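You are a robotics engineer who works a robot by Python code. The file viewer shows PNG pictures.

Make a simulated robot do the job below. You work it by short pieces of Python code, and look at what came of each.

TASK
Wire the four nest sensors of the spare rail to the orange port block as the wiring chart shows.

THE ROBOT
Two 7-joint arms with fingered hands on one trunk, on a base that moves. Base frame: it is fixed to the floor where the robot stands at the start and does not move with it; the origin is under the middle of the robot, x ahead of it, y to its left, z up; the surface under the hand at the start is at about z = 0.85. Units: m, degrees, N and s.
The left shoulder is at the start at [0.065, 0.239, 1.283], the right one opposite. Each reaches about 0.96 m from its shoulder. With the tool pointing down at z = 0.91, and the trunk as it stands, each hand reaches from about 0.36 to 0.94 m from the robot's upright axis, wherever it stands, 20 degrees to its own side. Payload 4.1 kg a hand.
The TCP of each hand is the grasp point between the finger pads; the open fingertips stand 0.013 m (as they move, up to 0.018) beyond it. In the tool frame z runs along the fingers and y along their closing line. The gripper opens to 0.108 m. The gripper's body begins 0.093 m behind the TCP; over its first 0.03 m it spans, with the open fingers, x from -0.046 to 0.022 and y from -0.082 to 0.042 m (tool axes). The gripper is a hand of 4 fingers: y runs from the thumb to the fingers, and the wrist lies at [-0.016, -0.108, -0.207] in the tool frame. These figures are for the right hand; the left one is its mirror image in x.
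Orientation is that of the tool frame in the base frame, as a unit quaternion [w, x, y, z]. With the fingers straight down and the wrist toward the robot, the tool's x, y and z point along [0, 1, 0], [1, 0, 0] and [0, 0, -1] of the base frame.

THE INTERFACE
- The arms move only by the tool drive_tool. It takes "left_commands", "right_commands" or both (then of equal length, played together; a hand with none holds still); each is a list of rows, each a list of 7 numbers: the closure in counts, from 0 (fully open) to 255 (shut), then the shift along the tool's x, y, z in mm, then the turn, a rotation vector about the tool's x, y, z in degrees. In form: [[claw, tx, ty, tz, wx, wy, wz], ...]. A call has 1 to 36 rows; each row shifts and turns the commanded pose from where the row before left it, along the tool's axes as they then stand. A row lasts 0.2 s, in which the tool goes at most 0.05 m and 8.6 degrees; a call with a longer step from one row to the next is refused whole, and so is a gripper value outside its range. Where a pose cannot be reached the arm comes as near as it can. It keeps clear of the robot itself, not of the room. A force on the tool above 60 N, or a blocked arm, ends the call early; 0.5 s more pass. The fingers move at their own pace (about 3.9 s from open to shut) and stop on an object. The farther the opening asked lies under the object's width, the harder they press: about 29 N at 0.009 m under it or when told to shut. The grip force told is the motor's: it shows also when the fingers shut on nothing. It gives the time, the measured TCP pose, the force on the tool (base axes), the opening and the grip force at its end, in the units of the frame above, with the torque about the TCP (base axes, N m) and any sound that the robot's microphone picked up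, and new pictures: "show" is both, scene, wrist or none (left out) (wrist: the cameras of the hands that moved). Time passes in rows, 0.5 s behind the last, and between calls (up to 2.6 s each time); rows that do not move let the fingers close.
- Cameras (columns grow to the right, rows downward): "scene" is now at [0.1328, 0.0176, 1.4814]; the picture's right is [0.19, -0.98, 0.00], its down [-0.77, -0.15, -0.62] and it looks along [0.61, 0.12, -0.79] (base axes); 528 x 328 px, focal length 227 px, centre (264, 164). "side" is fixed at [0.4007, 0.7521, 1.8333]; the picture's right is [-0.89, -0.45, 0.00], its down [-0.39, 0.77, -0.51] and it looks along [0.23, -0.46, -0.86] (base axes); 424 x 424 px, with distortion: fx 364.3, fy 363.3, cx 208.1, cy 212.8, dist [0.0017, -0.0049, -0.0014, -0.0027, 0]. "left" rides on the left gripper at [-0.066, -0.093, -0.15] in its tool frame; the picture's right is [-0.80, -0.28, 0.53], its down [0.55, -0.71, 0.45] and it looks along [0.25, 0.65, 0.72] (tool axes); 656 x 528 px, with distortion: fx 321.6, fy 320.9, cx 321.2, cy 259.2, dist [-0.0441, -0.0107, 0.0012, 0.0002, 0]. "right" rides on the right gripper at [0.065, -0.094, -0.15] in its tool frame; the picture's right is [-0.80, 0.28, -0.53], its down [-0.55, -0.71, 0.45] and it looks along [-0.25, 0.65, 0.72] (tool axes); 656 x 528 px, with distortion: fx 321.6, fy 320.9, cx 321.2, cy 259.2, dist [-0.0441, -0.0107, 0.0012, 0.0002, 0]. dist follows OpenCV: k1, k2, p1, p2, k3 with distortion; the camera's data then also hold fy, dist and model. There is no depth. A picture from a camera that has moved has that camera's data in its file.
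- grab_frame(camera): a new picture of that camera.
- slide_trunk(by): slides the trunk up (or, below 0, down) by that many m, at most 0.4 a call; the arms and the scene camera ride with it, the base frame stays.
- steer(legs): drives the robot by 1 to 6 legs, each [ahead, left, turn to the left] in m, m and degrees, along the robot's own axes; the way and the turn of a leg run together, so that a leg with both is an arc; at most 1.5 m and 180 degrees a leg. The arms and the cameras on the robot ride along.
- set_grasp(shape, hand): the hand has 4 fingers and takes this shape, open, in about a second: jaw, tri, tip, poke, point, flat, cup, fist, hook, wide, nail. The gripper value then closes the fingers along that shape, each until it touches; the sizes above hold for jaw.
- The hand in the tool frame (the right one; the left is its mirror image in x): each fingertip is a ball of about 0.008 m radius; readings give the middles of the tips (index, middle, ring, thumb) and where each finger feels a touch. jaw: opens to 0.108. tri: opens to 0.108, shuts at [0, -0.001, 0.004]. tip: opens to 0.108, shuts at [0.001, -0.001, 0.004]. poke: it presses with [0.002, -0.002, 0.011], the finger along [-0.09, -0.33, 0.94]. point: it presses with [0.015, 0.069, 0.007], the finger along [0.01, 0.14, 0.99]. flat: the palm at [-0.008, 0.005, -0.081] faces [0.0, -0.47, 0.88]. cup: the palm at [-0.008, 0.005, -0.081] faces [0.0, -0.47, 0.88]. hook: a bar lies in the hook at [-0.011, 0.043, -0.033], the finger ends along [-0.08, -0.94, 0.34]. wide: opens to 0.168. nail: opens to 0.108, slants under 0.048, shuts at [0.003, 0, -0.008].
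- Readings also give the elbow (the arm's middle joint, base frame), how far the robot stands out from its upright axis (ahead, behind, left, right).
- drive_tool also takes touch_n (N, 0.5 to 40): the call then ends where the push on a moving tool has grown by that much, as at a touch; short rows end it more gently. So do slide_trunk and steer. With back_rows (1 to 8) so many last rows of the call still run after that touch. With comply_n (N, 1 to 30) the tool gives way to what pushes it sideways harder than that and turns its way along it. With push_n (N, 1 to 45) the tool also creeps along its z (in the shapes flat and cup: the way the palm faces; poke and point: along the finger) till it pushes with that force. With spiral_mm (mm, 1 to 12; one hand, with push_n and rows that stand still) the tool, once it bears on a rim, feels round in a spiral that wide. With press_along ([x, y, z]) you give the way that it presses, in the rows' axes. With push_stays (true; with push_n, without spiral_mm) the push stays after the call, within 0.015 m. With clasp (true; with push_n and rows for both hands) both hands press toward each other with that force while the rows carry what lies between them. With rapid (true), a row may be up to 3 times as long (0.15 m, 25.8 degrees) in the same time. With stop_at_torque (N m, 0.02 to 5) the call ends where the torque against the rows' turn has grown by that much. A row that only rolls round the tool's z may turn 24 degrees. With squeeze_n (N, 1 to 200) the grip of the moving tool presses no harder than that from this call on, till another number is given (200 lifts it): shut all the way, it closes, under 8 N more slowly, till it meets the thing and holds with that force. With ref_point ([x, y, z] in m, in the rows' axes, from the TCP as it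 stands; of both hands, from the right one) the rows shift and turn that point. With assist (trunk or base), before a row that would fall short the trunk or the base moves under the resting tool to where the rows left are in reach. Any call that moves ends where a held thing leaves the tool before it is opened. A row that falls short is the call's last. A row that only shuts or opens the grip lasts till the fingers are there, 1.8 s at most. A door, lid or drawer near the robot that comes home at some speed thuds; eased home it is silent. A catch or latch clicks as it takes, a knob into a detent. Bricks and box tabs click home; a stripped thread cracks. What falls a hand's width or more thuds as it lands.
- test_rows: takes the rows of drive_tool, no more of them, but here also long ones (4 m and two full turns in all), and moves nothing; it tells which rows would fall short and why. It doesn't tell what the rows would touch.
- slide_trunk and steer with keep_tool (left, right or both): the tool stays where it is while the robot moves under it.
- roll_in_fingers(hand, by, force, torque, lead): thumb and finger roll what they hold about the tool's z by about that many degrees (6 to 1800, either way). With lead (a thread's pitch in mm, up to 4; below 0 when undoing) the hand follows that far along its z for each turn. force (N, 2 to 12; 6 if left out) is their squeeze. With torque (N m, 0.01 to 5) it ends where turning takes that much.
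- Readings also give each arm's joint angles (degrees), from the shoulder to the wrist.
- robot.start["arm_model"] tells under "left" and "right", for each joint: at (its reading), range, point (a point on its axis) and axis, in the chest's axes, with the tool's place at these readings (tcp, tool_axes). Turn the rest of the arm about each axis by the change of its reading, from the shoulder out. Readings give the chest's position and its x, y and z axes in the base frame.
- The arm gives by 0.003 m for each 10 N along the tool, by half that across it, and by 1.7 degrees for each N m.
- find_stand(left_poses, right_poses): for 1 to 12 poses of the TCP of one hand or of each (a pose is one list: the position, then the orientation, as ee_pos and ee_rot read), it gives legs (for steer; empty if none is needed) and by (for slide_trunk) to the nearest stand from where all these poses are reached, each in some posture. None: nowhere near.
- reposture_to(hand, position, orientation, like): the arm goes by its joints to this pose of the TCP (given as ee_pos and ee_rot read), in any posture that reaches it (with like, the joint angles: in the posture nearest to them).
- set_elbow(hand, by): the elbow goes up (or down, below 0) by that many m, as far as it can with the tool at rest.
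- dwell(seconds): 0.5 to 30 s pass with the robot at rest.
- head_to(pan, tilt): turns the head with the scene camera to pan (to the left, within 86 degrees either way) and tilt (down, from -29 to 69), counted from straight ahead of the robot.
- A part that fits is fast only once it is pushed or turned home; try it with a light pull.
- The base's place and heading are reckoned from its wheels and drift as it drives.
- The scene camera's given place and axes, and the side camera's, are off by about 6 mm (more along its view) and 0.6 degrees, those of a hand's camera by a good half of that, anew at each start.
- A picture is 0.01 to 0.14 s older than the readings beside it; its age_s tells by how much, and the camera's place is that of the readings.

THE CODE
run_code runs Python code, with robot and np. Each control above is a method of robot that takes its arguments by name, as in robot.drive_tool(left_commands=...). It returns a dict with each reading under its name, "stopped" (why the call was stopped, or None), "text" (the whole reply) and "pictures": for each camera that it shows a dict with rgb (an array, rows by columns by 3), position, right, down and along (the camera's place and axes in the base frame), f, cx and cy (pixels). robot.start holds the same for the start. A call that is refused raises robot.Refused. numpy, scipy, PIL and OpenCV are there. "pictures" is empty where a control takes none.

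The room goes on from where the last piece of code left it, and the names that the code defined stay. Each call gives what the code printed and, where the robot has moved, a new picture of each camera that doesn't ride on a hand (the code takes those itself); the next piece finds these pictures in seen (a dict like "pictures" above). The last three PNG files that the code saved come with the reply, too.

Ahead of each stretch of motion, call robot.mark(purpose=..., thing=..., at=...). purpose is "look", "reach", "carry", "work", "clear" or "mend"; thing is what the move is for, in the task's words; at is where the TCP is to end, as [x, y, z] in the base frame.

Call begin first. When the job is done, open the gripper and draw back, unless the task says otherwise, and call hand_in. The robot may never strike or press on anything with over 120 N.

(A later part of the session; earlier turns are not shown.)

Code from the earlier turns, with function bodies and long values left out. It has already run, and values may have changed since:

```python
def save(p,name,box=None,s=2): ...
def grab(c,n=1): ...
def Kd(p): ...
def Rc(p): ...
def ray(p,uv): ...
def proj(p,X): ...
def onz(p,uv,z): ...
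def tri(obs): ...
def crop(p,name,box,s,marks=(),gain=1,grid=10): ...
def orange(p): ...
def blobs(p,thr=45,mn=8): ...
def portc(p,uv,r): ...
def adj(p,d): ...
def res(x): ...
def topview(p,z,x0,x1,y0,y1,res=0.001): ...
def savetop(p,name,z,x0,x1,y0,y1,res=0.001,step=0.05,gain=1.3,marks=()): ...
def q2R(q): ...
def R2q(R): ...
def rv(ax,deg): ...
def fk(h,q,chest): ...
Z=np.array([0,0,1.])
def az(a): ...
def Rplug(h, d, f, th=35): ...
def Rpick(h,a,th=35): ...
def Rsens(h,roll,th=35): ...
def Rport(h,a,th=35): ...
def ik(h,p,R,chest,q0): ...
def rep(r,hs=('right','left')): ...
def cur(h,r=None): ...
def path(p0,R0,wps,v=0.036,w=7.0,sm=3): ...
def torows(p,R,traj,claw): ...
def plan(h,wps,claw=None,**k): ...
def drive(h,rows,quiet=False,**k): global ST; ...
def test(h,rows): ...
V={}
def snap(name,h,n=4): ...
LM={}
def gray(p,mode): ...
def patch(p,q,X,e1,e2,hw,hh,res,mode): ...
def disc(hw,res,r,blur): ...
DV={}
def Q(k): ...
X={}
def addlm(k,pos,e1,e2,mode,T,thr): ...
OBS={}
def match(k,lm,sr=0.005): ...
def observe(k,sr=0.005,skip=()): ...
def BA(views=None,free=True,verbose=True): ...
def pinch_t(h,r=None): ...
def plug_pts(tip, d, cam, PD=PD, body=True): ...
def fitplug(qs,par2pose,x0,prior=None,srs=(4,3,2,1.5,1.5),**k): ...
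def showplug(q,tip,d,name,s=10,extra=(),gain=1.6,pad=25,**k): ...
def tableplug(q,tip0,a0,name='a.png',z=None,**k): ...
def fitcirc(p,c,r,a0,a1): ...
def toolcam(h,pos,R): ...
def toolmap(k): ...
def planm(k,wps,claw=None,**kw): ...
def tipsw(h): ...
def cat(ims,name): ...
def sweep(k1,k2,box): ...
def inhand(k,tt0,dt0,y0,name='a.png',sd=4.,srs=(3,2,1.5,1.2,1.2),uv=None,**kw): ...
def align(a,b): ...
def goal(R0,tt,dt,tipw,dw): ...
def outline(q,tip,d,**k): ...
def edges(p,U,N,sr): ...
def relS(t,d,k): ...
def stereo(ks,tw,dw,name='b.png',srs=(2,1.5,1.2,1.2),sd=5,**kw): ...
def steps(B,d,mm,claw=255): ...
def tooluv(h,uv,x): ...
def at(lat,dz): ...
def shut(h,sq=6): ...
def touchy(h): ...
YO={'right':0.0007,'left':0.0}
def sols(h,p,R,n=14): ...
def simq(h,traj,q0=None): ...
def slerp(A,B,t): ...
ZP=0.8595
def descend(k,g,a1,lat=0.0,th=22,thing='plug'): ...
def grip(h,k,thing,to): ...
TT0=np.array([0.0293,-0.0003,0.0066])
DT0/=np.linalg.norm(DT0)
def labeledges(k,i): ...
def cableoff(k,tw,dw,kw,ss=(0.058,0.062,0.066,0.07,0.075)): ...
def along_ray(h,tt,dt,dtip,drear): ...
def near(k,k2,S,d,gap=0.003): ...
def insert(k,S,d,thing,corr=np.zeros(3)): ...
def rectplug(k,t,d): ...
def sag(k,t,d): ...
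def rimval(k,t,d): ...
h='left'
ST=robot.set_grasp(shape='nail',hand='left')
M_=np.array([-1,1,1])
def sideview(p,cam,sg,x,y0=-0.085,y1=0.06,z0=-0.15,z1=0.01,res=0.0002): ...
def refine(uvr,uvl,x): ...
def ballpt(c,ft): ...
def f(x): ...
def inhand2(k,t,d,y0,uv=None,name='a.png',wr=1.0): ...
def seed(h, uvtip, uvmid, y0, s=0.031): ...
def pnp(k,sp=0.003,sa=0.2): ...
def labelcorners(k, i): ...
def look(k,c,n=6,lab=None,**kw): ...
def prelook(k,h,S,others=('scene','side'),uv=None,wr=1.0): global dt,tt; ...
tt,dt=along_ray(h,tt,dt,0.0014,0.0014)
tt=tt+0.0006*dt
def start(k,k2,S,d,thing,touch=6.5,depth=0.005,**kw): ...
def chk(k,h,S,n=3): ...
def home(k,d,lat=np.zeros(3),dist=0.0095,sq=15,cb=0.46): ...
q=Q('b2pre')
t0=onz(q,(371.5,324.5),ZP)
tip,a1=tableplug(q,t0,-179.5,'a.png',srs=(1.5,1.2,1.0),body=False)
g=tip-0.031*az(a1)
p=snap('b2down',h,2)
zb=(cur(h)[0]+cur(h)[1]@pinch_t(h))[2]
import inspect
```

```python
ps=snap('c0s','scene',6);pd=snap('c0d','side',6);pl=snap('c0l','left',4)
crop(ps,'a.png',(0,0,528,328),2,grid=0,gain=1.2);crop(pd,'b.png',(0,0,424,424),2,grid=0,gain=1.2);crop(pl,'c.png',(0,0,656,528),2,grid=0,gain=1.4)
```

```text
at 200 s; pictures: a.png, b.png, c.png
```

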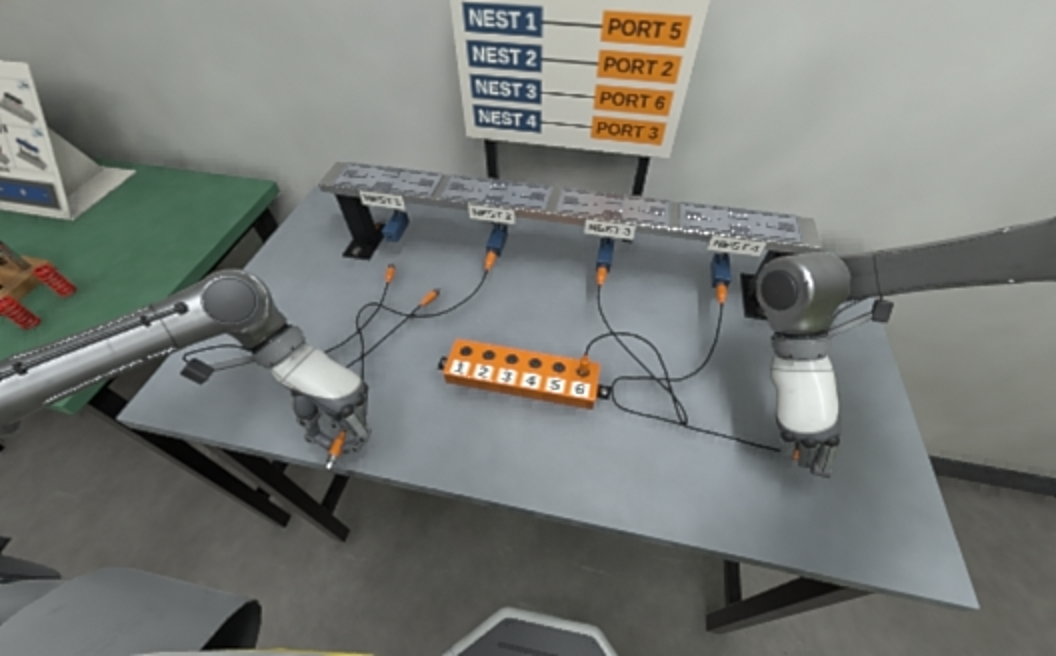

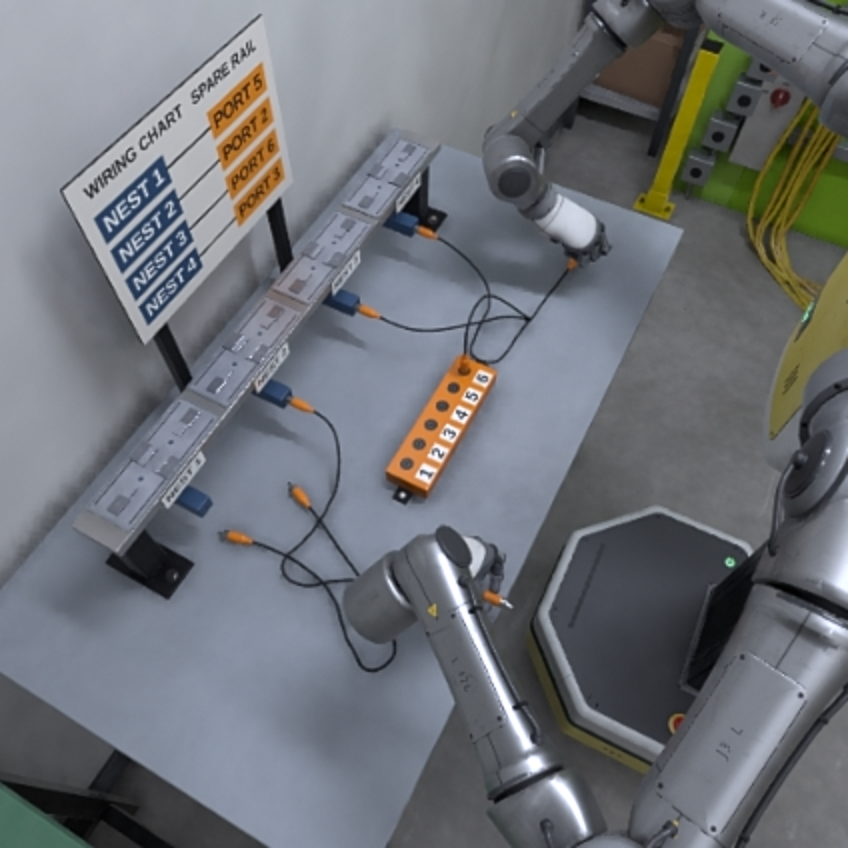

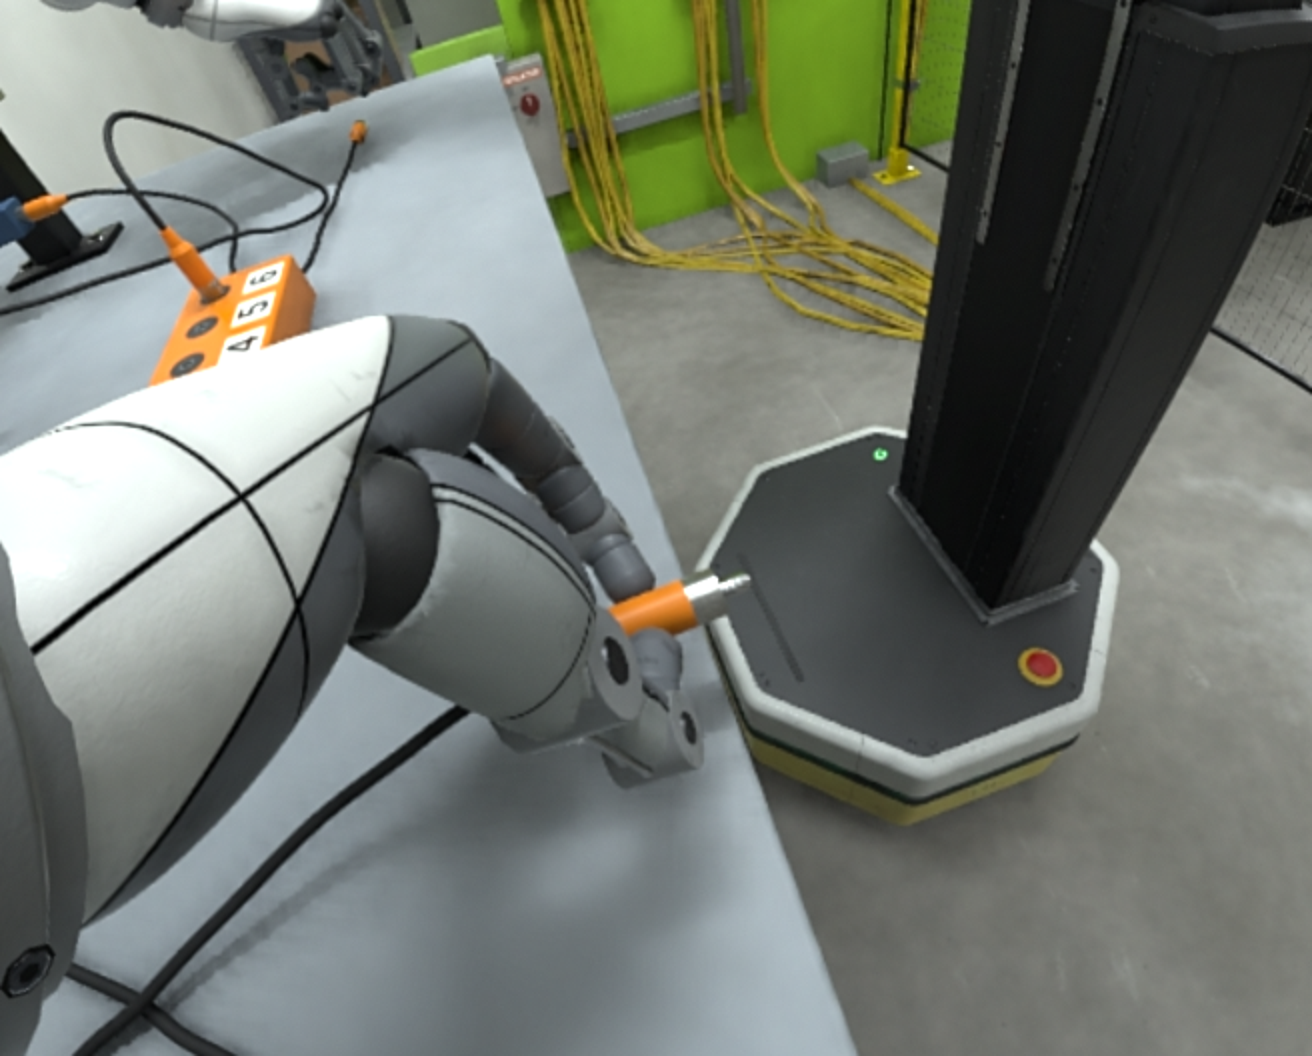

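```python
h='left'
print(touchy(h),YO[h])
tt,dt=seed(h,(374,288),(322,311),0.0013);print(tt,dt)
tt,dt=inhand('b2lift',tt,dt,0.0013,sd=1,uv=(374,288),name='a.png',srs=(2,1.5,1.2,1.0));print(tt,dt)
a,B=toolmap('b2lift'); tp,R=goal(Rport(h,-15,22),tt,dt,X['P2']+0.022*Z,-Z)
wps=[(a+[0.03,-0.03,0.05],slerp(B,R,0.3)),(tp+[-0.04,0.03,0.025],slerp(B,R,0.9)),(tp,R)]
rows=planm('b2lift',wps,v=0.02,w=6.5);test(h,rows);simq(h,path(a,B,wps));print(tp,R.round(2),np.round(rows[:4],1))
```

```text
0.00115 0.0005
[-0.03034671  0.00350318  0.00638791] [-0.92816389  0.06955986  0.36561348]
in hand tip [-0.0292  0.0034  0.0066] d [-0.928  0.069  0.366] pitch 21.5 yaw 4.0 s 0.0314 axis off [0.0015 0.0007 0.0037] rms 0.21
[-0.0291549   0.0034454   0.00657441] [-0.92804284  0.06891169  0.36604325]
19 rows: every row is in reach
left fingertips at the last pose, as now bent (base frame): [[0.635, 0.263, 0.933], [0.597, 0.289, 0.963], [0.596, 0.29, 0.983], [0.641, 0.289, 0.937]]
   q [ -1.  45. -29. 131.  49. -32. -91.] elb,wr [[0.2, 0.61, 1.0], [0.49, 0.42, 1.03]] min elbow z 1.0
[0.64377005 0.27346449 0.93546275] [[ 0.34 -0.26  0.91]
 [-0.16 -0.96 -0.22]
 [ 0.93 -0.07 -0.37]] [[ 2.55e+02  4.00e-01  1.30e+00 -2.40e+00 -0.00e+00  1.10e+00  2.00e-01]
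 [ 2.55e+02  1.10e+00  3.50e+00 -6.60e+00 -1.00e-01  3.10e+00  6.00e-01]
 [ 2.55e+02  2.50e+00  5.70e+00 -1.06e+01 -2.00e-01  5.10e+00  1.00e+00]
 [ 2.55e+02  4.30e+00  6.90e+00 -1.26e+01 -2.00e-01  6.20e+00  1.20e+00]]
at 200 s; pictures: scene, side, a.png
```

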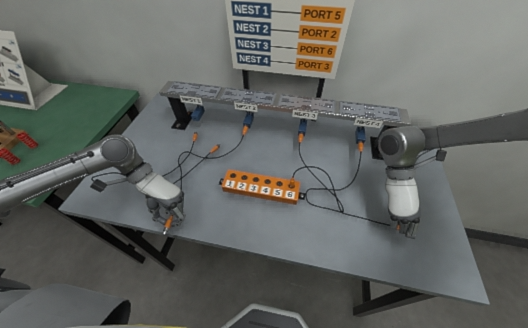

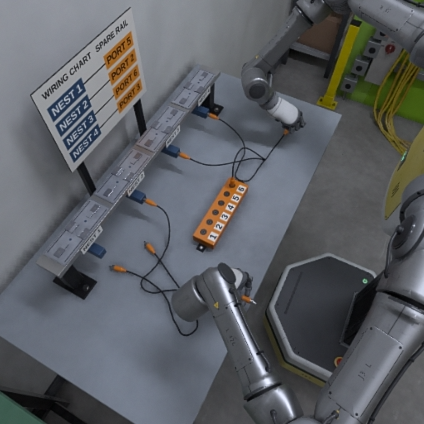

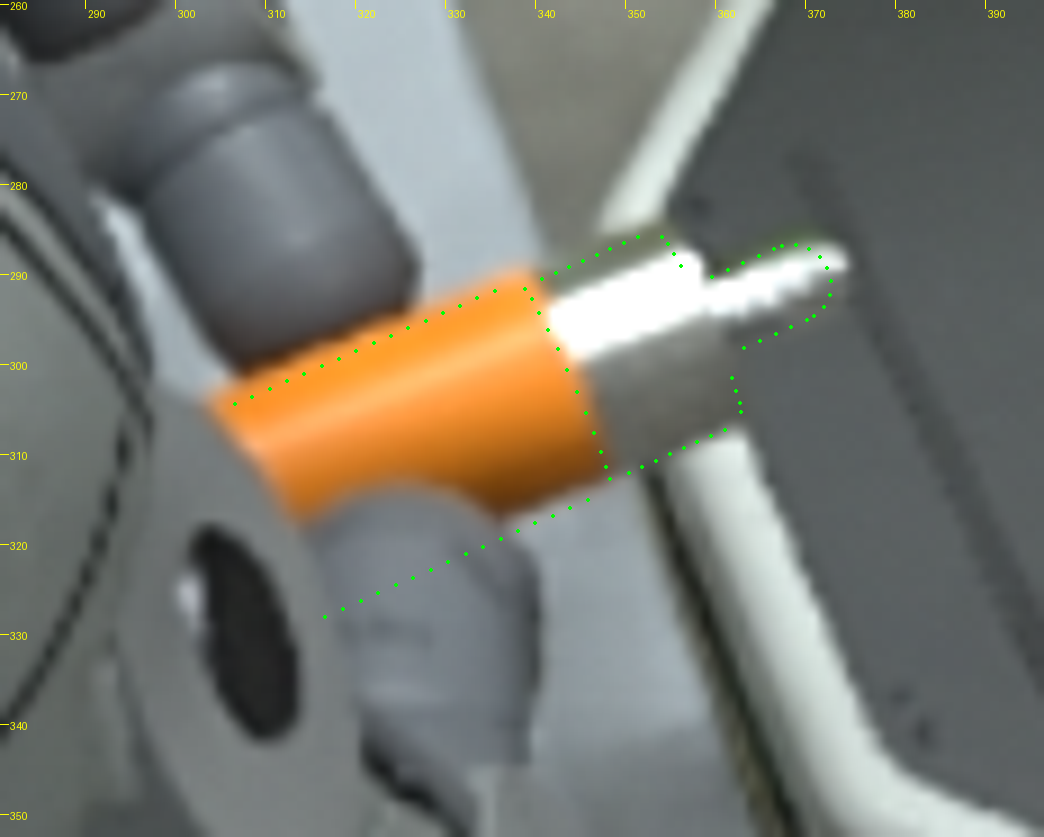

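```python
robot.mark(purpose='carry',thing='nest 2 cable plug to port 2',at=list(map(float,tp)))
drive(h,rows,squeeze_n=12);tipsw(h)
p=snap('b2pre0',h);crop(p,'c.png',(0,0,656,528),2,grid=0,gain=1.4);crop(p,'a.png',(285,240,425,350),7,gain=1.4)
```

```text
t 203.9 stopped None
left pos [0.6455, 0.2726, 0.9338] rot [0.043, 0.817, -0.125, 0.562] F [0.3, 1.2, -0.2] T [-0.01, -0.01, -0.01] w 0.0111 gf 5.5
   tips [-0.003, 0.0131, -0.0075] [-0.0019, -0.0115, -0.0091] q [0.0, 45.0, -30.5, 131.1, 45.9, -30.9, -88.0] elb [0.2075, 0.6087, 1.0027]
   left_touch : [[-0.0022, 0.0081, -0.007], None, None, [-0.0012, -0.0058, -0.0066]]
   left joints allow a turn about the tool's z of : [180.0, -110.0]
tips [[0.6344, 0.262, 0.9328], [0.6395, 0.2859, 0.9362]] touch [[0.6364, 0.2666, 0.9337], None, None, [0.6406, 0.2798, 0.9355]]
at 205 s; pictures: scene, side, c.png, a.png
```

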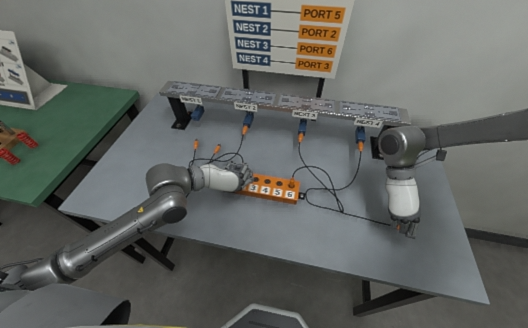

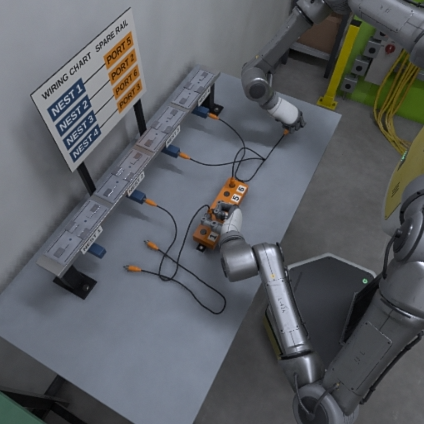

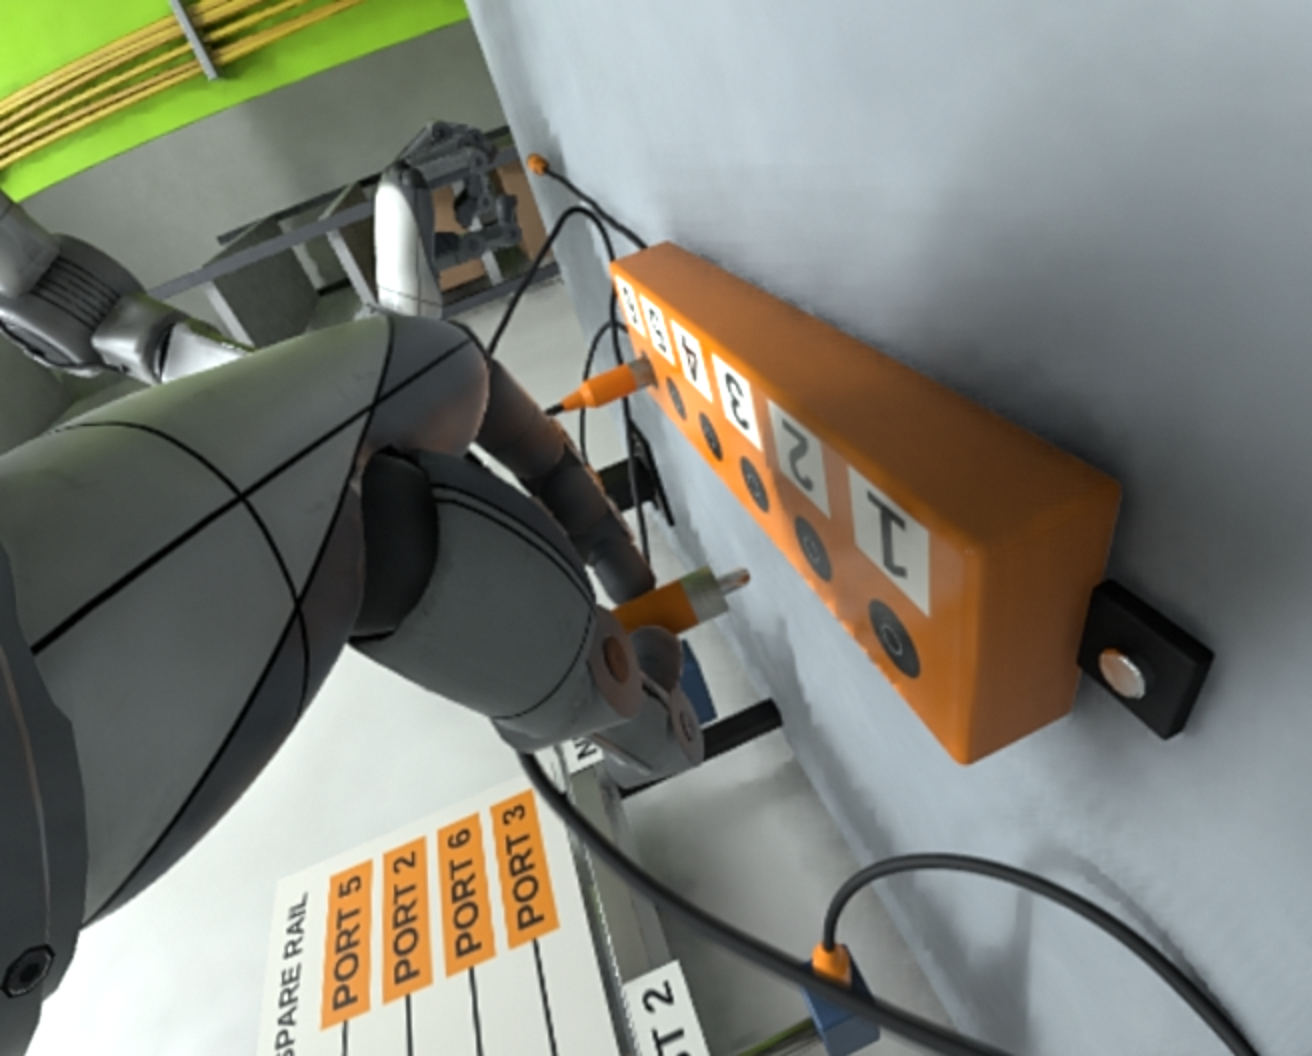

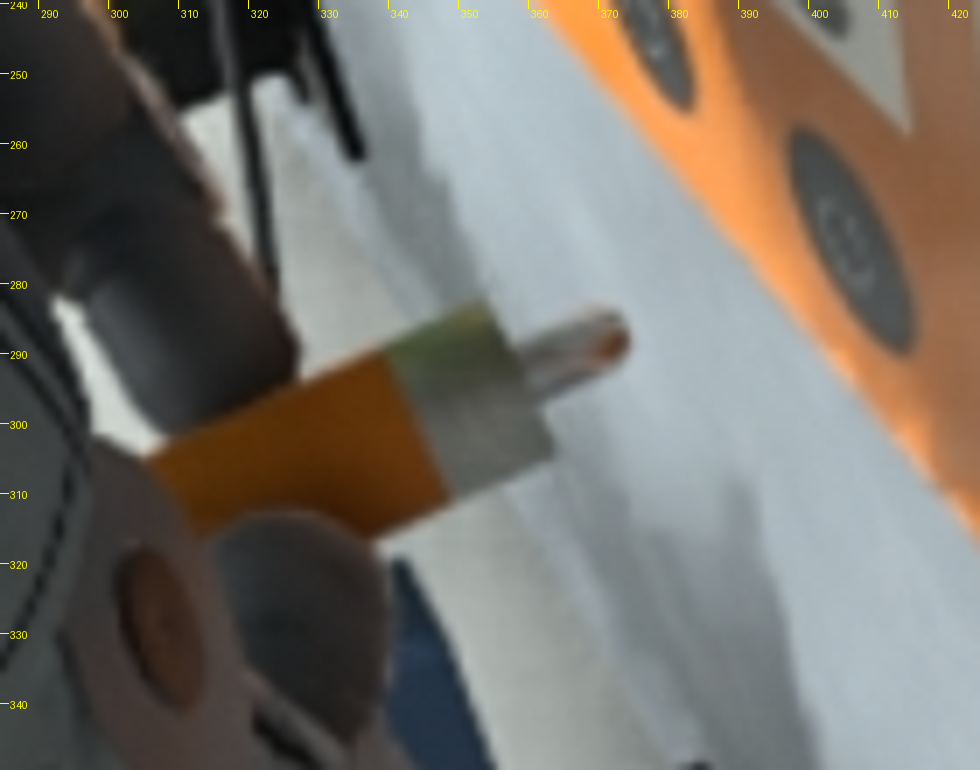

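```python
tt,dt=seed(h,(374.5,287),(322,310.5),0.0014)
prelook('b2pre',h,'P2',others=('scene','side','right'),uv=(374.5,287),wr=0.5)
```

```text
b2pre [0. 0. 0.] [0. 0. 0.] [] rms 0.00
in hand tip [-0.0299  0.0041  0.0059] d [-0.931  0.08   0.356] pitch 21.0 yaw 4.6 s 0.0309 axis off [0.0013 0.0008 0.0032] rms 0.27
   rim -0.033 (less bias -0.083) model -0.086 res 0.020
in hand tip [-0.03    0.0041  0.0059] d [-0.933  0.08   0.352] pitch 20.7 yaw 4.6 s 0.0309 axis off [0.0013 0.0008 0.0033] rms 0.23
   rim -0.032 (less bias -0.082) model -0.083 res 0.020
tip rel P2 (along,left,up) mm [-2.14  2.47 18.28] dir [-0.02  -0.006 -1.   ]
b2prescene cable offset mm [-5.23, -5.28, -5.39, -5.44, -5.12] sensitivity 0.92
b2preside cable offset mm [6.91, -0.92, -0.89, -1.21, -2.43] sensitivity 0.26
b2preright [0. 0. 0.] [0. 0. 0.] [] rms 0.00
b2preright cable offset mm [-9.0, -9.0, -9.0, -9.0, -9.0] sensitivity 0.66
at 207 s; pictures: a.png
```

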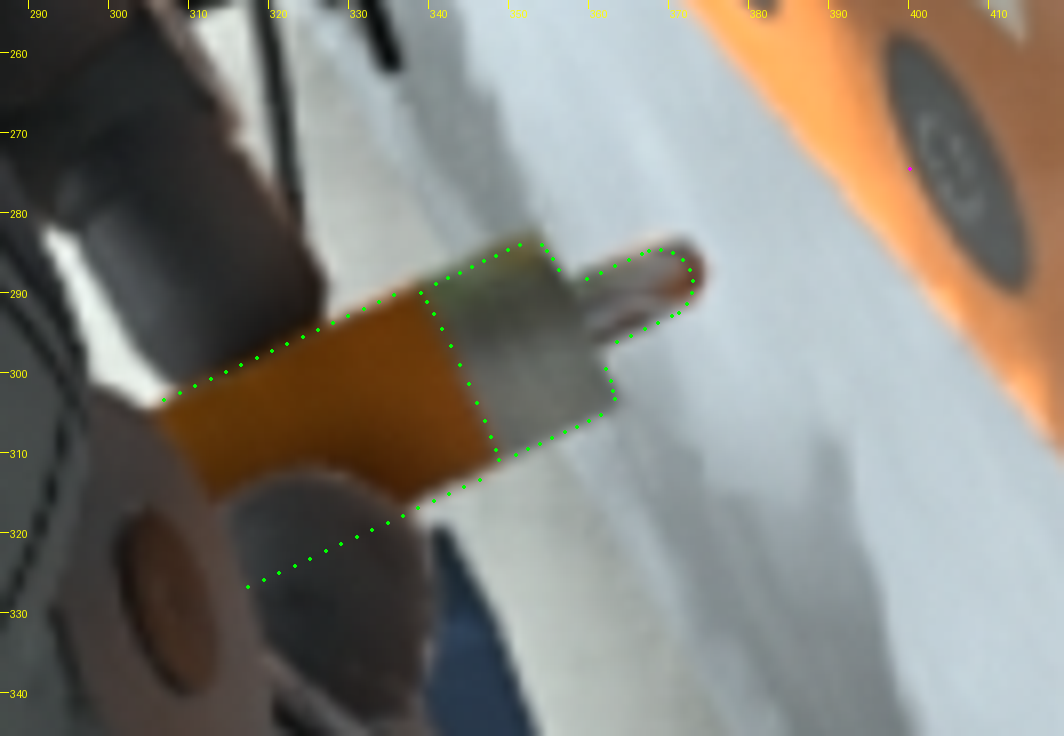

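```python
import types
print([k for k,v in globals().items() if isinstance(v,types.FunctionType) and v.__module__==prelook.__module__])
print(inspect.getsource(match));print({k:{a:(b if np.size(b)<5 else '..') for a,b in v.items()} for k,v in list(LM.items())[:3]});print(list(LM));print(list(X))
print({k:list(v) for k,v in OBS.items() if k.startswith('c2')})
```

```text
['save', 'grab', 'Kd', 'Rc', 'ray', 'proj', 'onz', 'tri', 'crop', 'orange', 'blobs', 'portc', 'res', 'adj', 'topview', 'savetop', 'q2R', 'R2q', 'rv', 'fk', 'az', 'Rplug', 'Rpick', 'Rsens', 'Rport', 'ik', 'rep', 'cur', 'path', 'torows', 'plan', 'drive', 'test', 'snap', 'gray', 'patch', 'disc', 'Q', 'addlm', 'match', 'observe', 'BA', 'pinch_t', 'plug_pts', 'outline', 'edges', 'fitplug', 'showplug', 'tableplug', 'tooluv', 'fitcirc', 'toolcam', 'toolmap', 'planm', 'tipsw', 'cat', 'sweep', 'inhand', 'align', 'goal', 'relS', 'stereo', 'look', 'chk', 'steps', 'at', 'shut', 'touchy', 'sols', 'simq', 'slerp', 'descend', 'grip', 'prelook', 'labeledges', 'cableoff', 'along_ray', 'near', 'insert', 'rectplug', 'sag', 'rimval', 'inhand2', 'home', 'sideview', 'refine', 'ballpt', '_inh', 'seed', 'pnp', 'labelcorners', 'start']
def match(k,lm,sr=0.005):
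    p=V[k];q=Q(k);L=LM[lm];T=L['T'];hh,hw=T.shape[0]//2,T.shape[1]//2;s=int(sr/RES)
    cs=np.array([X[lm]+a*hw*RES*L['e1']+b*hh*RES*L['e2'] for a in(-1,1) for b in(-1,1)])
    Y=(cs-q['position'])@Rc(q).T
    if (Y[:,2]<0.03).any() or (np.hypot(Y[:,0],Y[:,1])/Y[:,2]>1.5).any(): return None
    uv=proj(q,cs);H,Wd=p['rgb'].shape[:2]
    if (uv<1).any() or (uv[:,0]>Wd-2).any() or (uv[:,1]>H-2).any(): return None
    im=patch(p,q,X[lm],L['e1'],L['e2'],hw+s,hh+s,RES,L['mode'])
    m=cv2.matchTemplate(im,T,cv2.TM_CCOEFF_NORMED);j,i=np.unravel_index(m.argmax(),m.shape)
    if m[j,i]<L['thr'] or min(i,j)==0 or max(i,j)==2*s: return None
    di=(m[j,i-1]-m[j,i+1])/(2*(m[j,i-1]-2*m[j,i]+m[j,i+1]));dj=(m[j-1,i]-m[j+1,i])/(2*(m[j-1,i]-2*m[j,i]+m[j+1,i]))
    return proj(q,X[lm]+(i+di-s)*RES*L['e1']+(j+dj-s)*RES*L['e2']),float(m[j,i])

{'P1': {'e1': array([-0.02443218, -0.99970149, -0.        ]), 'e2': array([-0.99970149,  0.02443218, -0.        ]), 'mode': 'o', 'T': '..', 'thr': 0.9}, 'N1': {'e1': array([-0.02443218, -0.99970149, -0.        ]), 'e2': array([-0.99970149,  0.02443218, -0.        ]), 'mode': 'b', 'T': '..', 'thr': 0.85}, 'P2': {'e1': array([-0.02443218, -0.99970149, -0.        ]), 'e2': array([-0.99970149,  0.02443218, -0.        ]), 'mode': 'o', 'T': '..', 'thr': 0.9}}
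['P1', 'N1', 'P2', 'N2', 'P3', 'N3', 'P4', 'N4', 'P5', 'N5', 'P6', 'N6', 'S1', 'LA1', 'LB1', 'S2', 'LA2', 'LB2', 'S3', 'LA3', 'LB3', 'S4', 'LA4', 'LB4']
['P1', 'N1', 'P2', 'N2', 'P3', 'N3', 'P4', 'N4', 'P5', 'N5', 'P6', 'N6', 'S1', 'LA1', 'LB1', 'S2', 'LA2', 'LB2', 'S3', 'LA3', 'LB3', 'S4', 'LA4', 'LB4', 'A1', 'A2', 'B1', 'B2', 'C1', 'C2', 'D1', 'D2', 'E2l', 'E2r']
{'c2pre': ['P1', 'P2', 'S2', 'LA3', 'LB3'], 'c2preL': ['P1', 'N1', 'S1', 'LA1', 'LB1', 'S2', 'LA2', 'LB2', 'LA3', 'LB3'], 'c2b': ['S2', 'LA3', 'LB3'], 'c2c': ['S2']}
at 207 s; pictures: none, as the robot has not moved
```

```python
k='b2pre'
print({kk:(np.round(v[:3]*1000,1),np.degrees(v[3:]).round(2)) for kk,v in DV.items() if kk in V and V[kk]['h']=='left' and (kk.startswith('b1') or kk.startswith('c2'))})
DV[k]=np.array([0,0,0.003,0,0,0]);observe(k,0.008);pnp(k);observe(k,0.004);pnp(k)
a,B=toolmap(k);print((a-cur(h)[0])*1000);tw=a+B@tt;dw=B@dt;relS(tw,dw,'P2')
showplug(Q(k),tw,dw,'a.png',s=8,pad=20,extra=[proj(Q(k),X[s_]) for s_ in('P1','P2','P3')])
cat([showplug(Q(k+c),tw,dw,None,s=16 if c in('scene','side') else 9,pad=10,extra=[proj(Q(k+c),tw-0.055*dw),proj(Q(k+c),X['P2'])]) for c in ('scene','side')],'b.png')
crop(V[k+'right'],'c.png',(0,0,656,528),1,grid=0)
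```

```text
{'c2preL': (array([-0.2,  0.1, -1.3]), array([-0.05, -0.08,  0.  ])), 'b1pre': (array([-0.4, -0.3,  0.3]), array([ 0.05, -0.12, -0.02])), 'b1down': (array([-0.2, -0.6, -1.1]), array([ 0.06, -0.25,  0.  ])), 'b1lift': (array([-1. , -0.3, -0.3]), array([ 0.06, -0.12, -0.03])), 'b1grip': (array([-0.4, -0. , -0.9]), array([ 0.11, -0.17,  0.01]))}
b2pre [-3.2  0.1  1.4] [ 0.11 -0.11 -0.2 ] ['P1', 'N1', 'P2', 'N2', 'P3', 'N3'] rms 0.21
b2pre [-3.2  0.   1.9] [ 0.13 -0.16 -0.19] ['P1', 'N1', 'P2', 'N2', 'P3', 'N3', 'P4', 'N4', 'N5', 'N6'] rms 0.18
[-2.10132991  1.61875929  1.13522479]
tip rel P2 (along,left,up) mm [-1.43  0.5  20.92] dir [-0.018 -0.002 -1.   ]
at 207 s; pictures: a.png, b.png, c.png
```

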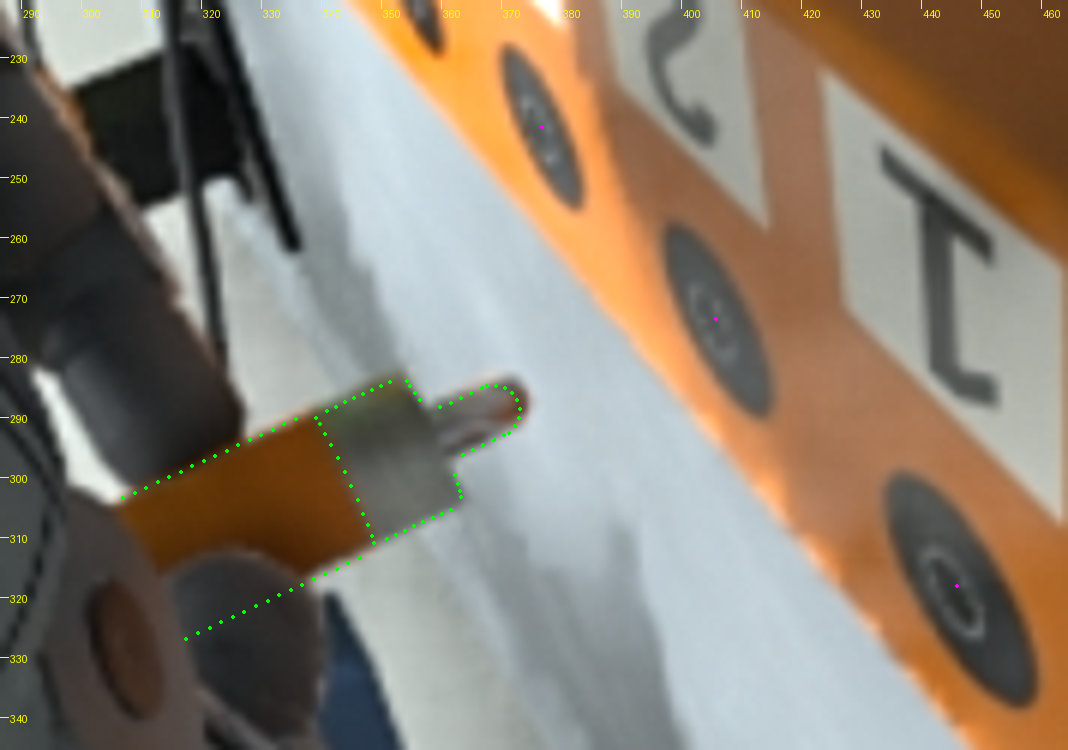

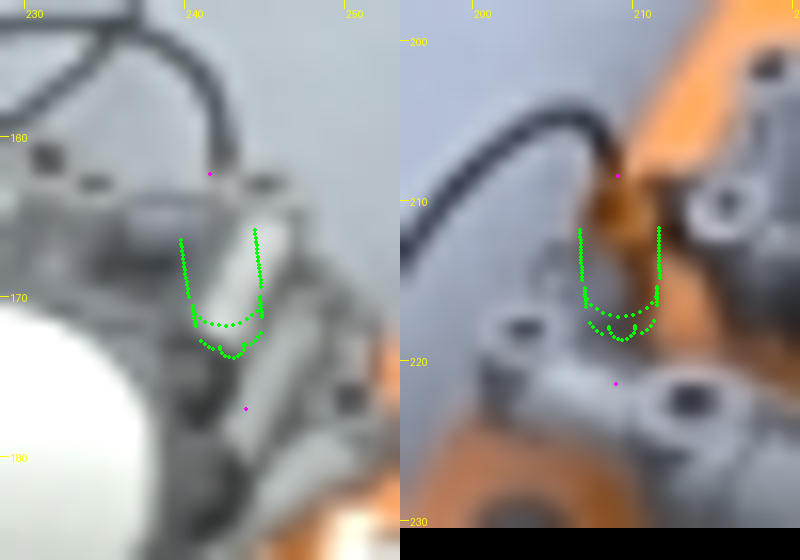

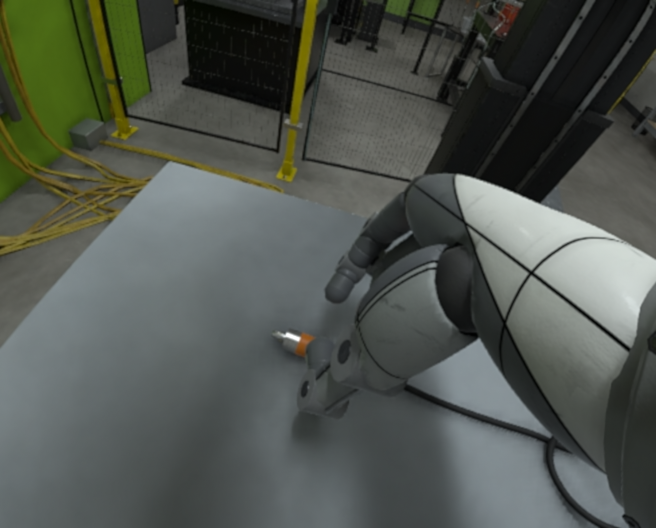

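```python
for c in('scene','side'):
    cableoff(k+c,tw,dw,k);print(list(OBS[k+c]),np.round(DV[k+c][:3]*1000,1),np.degrees(DV[k+c][3:]).round(2), {a_:(proj(Q(k+c),X[a_])-OBS[k+c][a_]).round(2).tolist() for a_ in OBS[k+c] if a_[0] in 'PN'})
box=(295,270,385,335)
cat([crop(V[n],None,box,5,gain=1.6) for n in('b2grip','b2lift','b2pre')],'a.png')
print([n for n in V if n.startswith('b1')])
```

```text
b2prescene cable offset mm [-2.82, -3.07, -3.02, -2.99, -2.44] sensitivity 0.92
['N3', 'P4', 'N4', 'P5', 'N5', 'N6'] [-0.1  0.2  0.1] [ 0.04  0.01 -0.02] {'N3': [-0.07, 0.06], 'P4': [0.11, 0.05], 'N4': [0.05, -0.1], 'P5': [0.02, 0.03], 'N5': [-0.1, -0.06], 'N6': [-0.02, 0.02]}
b2preside cable offset mm [-1.47, -1.64, -2.25, -3.48, -6.38] sensitivity 0.27
['P1', 'N1', 'P5', 'N5', 'N6', 'LA1'] [ 0.  0. -0.] [ 0.02 -0.    0.01] {'P1': [0.08, 0.15], 'N1': [-0.02, -0.03], 'P5': [0.04, 0.01], 'N5': [-0.05, -0.05], 'N6': [-0.04, -0.02]}
['b1pre', 'b1down', 'b1grip', 'b1lift']
at 207 s; pictures: a.png
```

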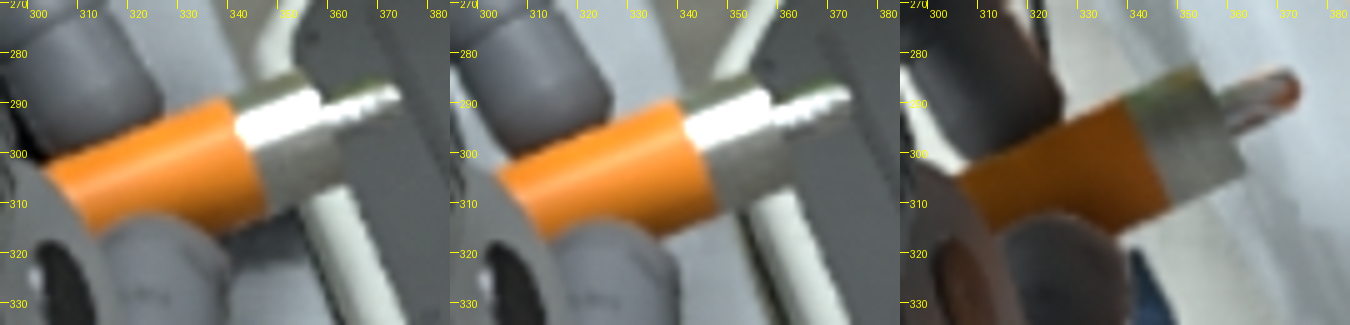

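```python
for c in('c0s','c0d'): observe(c,0.006);BA([c],free=False,verbose=False);print(list(OBS[c]))
observe('c0l',0.008);pnp('c0l')
t0,d0=seed(h,(374.5,288.5),(322,311),0.0014);t0,d0=inhand('c0l',t0,d0,0.0014,sd=1,uv=(374.5,288.5),name=None,srs=(1.5,1.2,1.0));rimval('c0l',t0,d0)
a0,B0=toolmap('c0l');print(a0-V['c0l']['st']['left_ee_pos']);tw0=a0+B0@t0;dw0=B0@d0
cat([showplug(Q(c),tw0,dw0,None,s=20,pad=7,gain=1.2,extra=[proj(Q(c),tw0-0.055*dw0)]) for c in ('c0s','c0d')],'b.png')
```

```text
['P1', 'N1', 'P2', 'N2', 'P3', 'N3', 'P4', 'N4', 'P5', 'N5', 'N6']
['P1', 'N1', 'P2', 'N2', 'P3', 'N3', 'P4', 'N4', 'P5', 'N5', 'N6', 'LA1']
c0l [-0.6 -0.5  2.4] [-0.04 -0.06  0.  ] ['P5', 'N5', 'N6'] rms 0.07
in hand tip [-0.0301  0.0033  0.0068] d [-0.93   0.061  0.363] pitch 21.3 yaw 3.5 s 0.0324 axis off [0.0015 0.0008 0.0037] rms 0.27
   rim -0.105 (less bias -0.155) model -0.084 res 0.016
[-0.00319519 -0.00051219  0.0020978 ]
at 207 s; pictures: b.png
```

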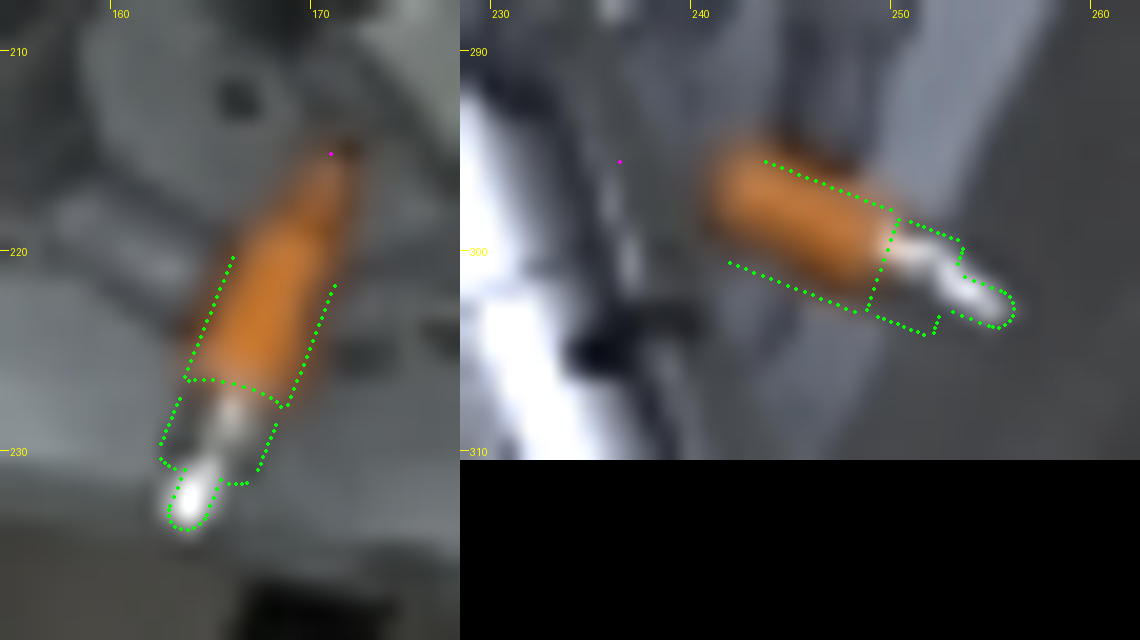

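```python
tt,dt=along_ray(h,tt,dt,0.0004,-0.001)
def look(k,c,n=6,lab=None,init=None,**kw):
    p=snap(k,c,n)
    if c in('scene','side'): observe(k,0.006,**kw);BA([k],free=False,verbose=False);return p
    if INIT.get(c) is not None: DV[k]=INIT[c].copy()
    observe(k,0.007,**kw);pnp(k,sp=0.003 if len(OBS[k])>1 else 0.0012)
    if len(OBS[k])>1: observe(k,0.004,**kw);pnp(k)
    if lab and 'LA%d'%lab in OBS[k]: labelcorners(k,lab);pnp(k)
    return p
INIT={'left':DV['b2pre'].copy()}
robot.mark(purpose='carry',thing='nest 2 cable plug to port 2',at=list(map(float,X['P2']+0.033*Z)))
near('b2pre','b2b','P2',-Z,0.0035)
a,B=toolmap('b2b');print((a-cur(h)[0])*1000);tw=a+B@tt;dw=B@dt
look('b2bs','scene',10);cableoff('b2bs',tw,dw,'b2b')
```

```text
t 208.3 stopped None
left pos [0.6472, 0.273, 0.9169] rot [0.045, 0.809, -0.12, 0.574] F [-0.4, 0.9, -0.3] T [0.02, 0.01, 0.03] w 0.0104 gf 5.5
   tips [-0.003, 0.0131, -0.0075] [-0.0019, -0.0115, -0.0091] q [-0.9, 44.5, -31.9, 128.5, 47.1, -26.5, -92.3] elb [0.1999, 0.6065, 0.9995]
   left_touch : [[-0.0024, 0.0086, -0.0071], None, None, [-0.0009, -0.0057, -0.007]]
   left joints allow a turn about the tool's z of : [190.0, -210.0]
b2b [-3.9  0.1  0.6] [ 0.14 -0.22 -0.07] ['N1', 'P4', 'N4'] rms 0.25
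b2b [-3.1  1.7 -5. ] [ 0.05 -0.05  0.12] ['P4', 'N4'] rms 0.10
tip rel P2 (along,left,up) mm [-2.33  5.43  4.25] dir [-0.006 -0.001 -1.   ]
['P4', 'N4']
[-5.1769535   6.35507295  1.4412716 ]
b2bs cable offset mm [-8.24, -8.47, -8.62, -8.57, -7.86] sensitivity 0.92
at 208 s; pictures: scene, side, a.png
```

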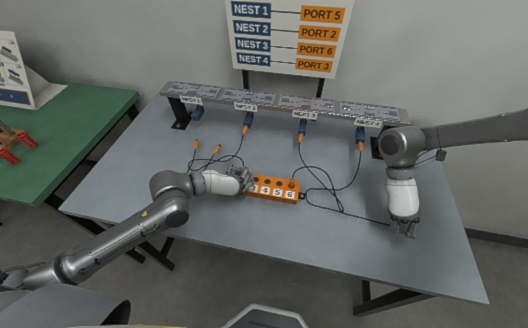

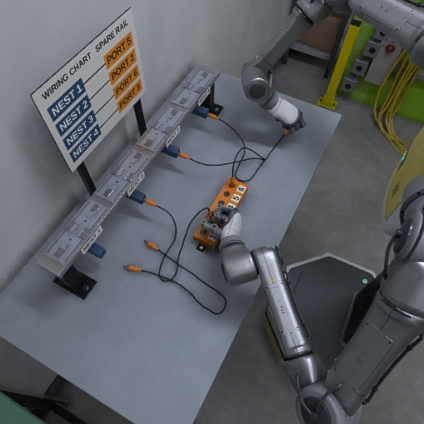

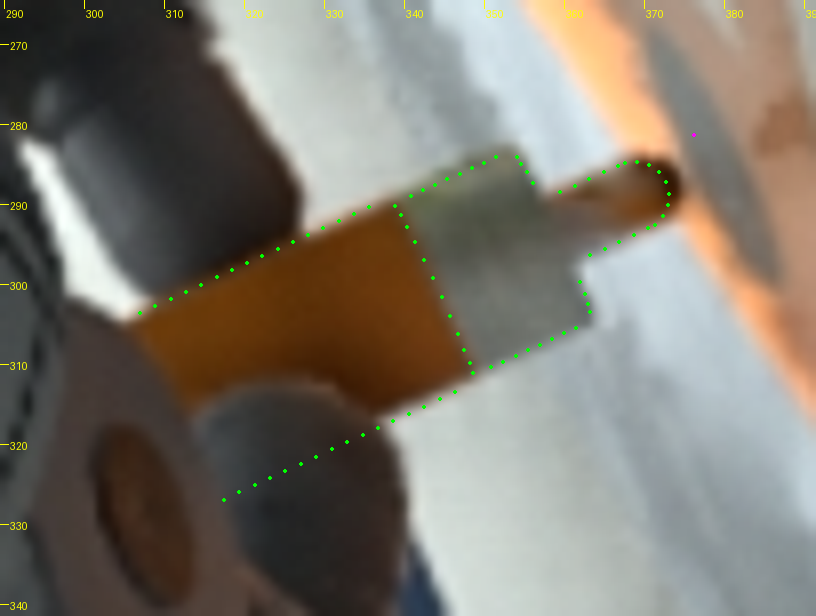

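```python
k='b2b';DV[k]=DV['b2pre'].copy();a,B=toolmap(k);print((a-cur(h)[0])*1000);tw=a+B@tt;dw=B@dt;relS(tw,dw,'P2');cableoff('b2bs',tw,dw,'b2b')
circ=lambda S,r=0.0095:[proj(Q(k),X[S]+r*az(t_)) for t_ in range(0,360,20)]+[proj(Q(k),X[S])]
showplug(Q(k),tw,dw,'a.png',s=8,pad=12,extra=circ('P1')+circ('P2')+circ('P3'),gain=1.3)
```

```text
[-2.23988142  0.11434616  0.54261062]
tip rel P2 (along,left,up) mm [ 0.85 -0.63  3.33] dir [-0.002  0.003 -1.   ]
b2bs cable offset mm [-1.38, -1.55, -1.59, -1.44, -1.11] sensitivity 0.91
at 208 s; pictures: a.png
```

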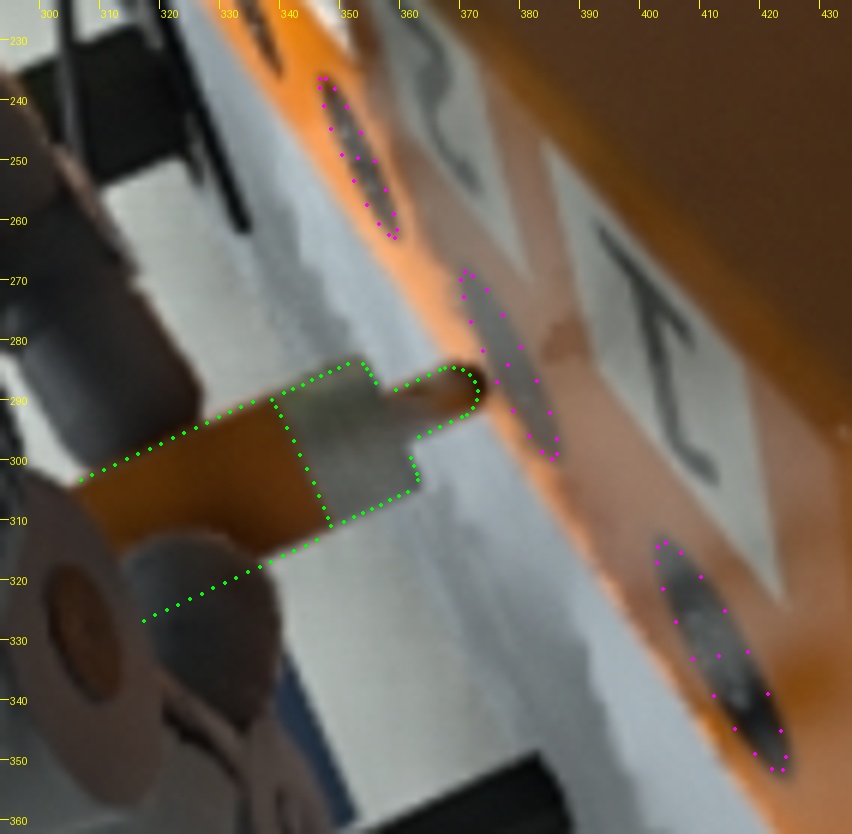

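```python
def chkP(k,h,S,k0):
    snap(k,h,4);DV[k]=DV[k0].copy();a,B=toolmap(k);tw=a+B@tt;dw=B@dt;relS(tw,dw,S)
    showplug(Q(k),tw,dw,'a.png',s=8,pad=16,extra=[proj(Q(k),X[S])],gain=1.4)
a,B=toolmap('b2b');lat=np.array([-0.0005,0.0001,0])
robot.mark(purpose='work',thing='press nest 2 cable plug into port 2',at=list(map(float,a-0.0125*Z)))
drive(h,planm('b2b',[(a+lat-0.0015*Z,B,0.002),(a+lat-0.0075*Z,B,0.0009)],sm=1),touch_n=5,squeeze_n=13);tipsw(h)
chkP('b2c',h,'P2','b2pre')
```

```text
t 210.6 stopped None
left pos [0.6467, 0.2717, 0.9109] rot [0.046, 0.808, -0.121, 0.575] F [-0.2, -0.7, 4.4] T [0.0, 0.03, 0.02] w 0.0085 gf 13.6
   tips [-0.0034, 0.0128, -0.008] [-0.0017, -0.0106, -0.0091] q [-1.0, 44.4, -32.5, 127.7, 47.2, -25.6, -93.0] elb [0.1999, 0.6065, 0.9995]
   left_touch : [[-0.0023, 0.0071, -0.0066], None, None, [-0.0007, -0.007, -0.0076]]
   left joints allow a turn about the tool's z of : [190.0, -220.0]
tips [[0.6351, 0.2615, 0.9096], [0.6405, 0.2841, 0.913]] touch [[0.6382, 0.2666, 0.9105], None, None, [0.6412, 0.2802, 0.9132]]
tip rel P2 (along,left,up) mm [-0.46 -1.42 -1.96] dir [-0.001  0.003 -1.   ]
at 211 s; pictures: scene, side, a.png
```

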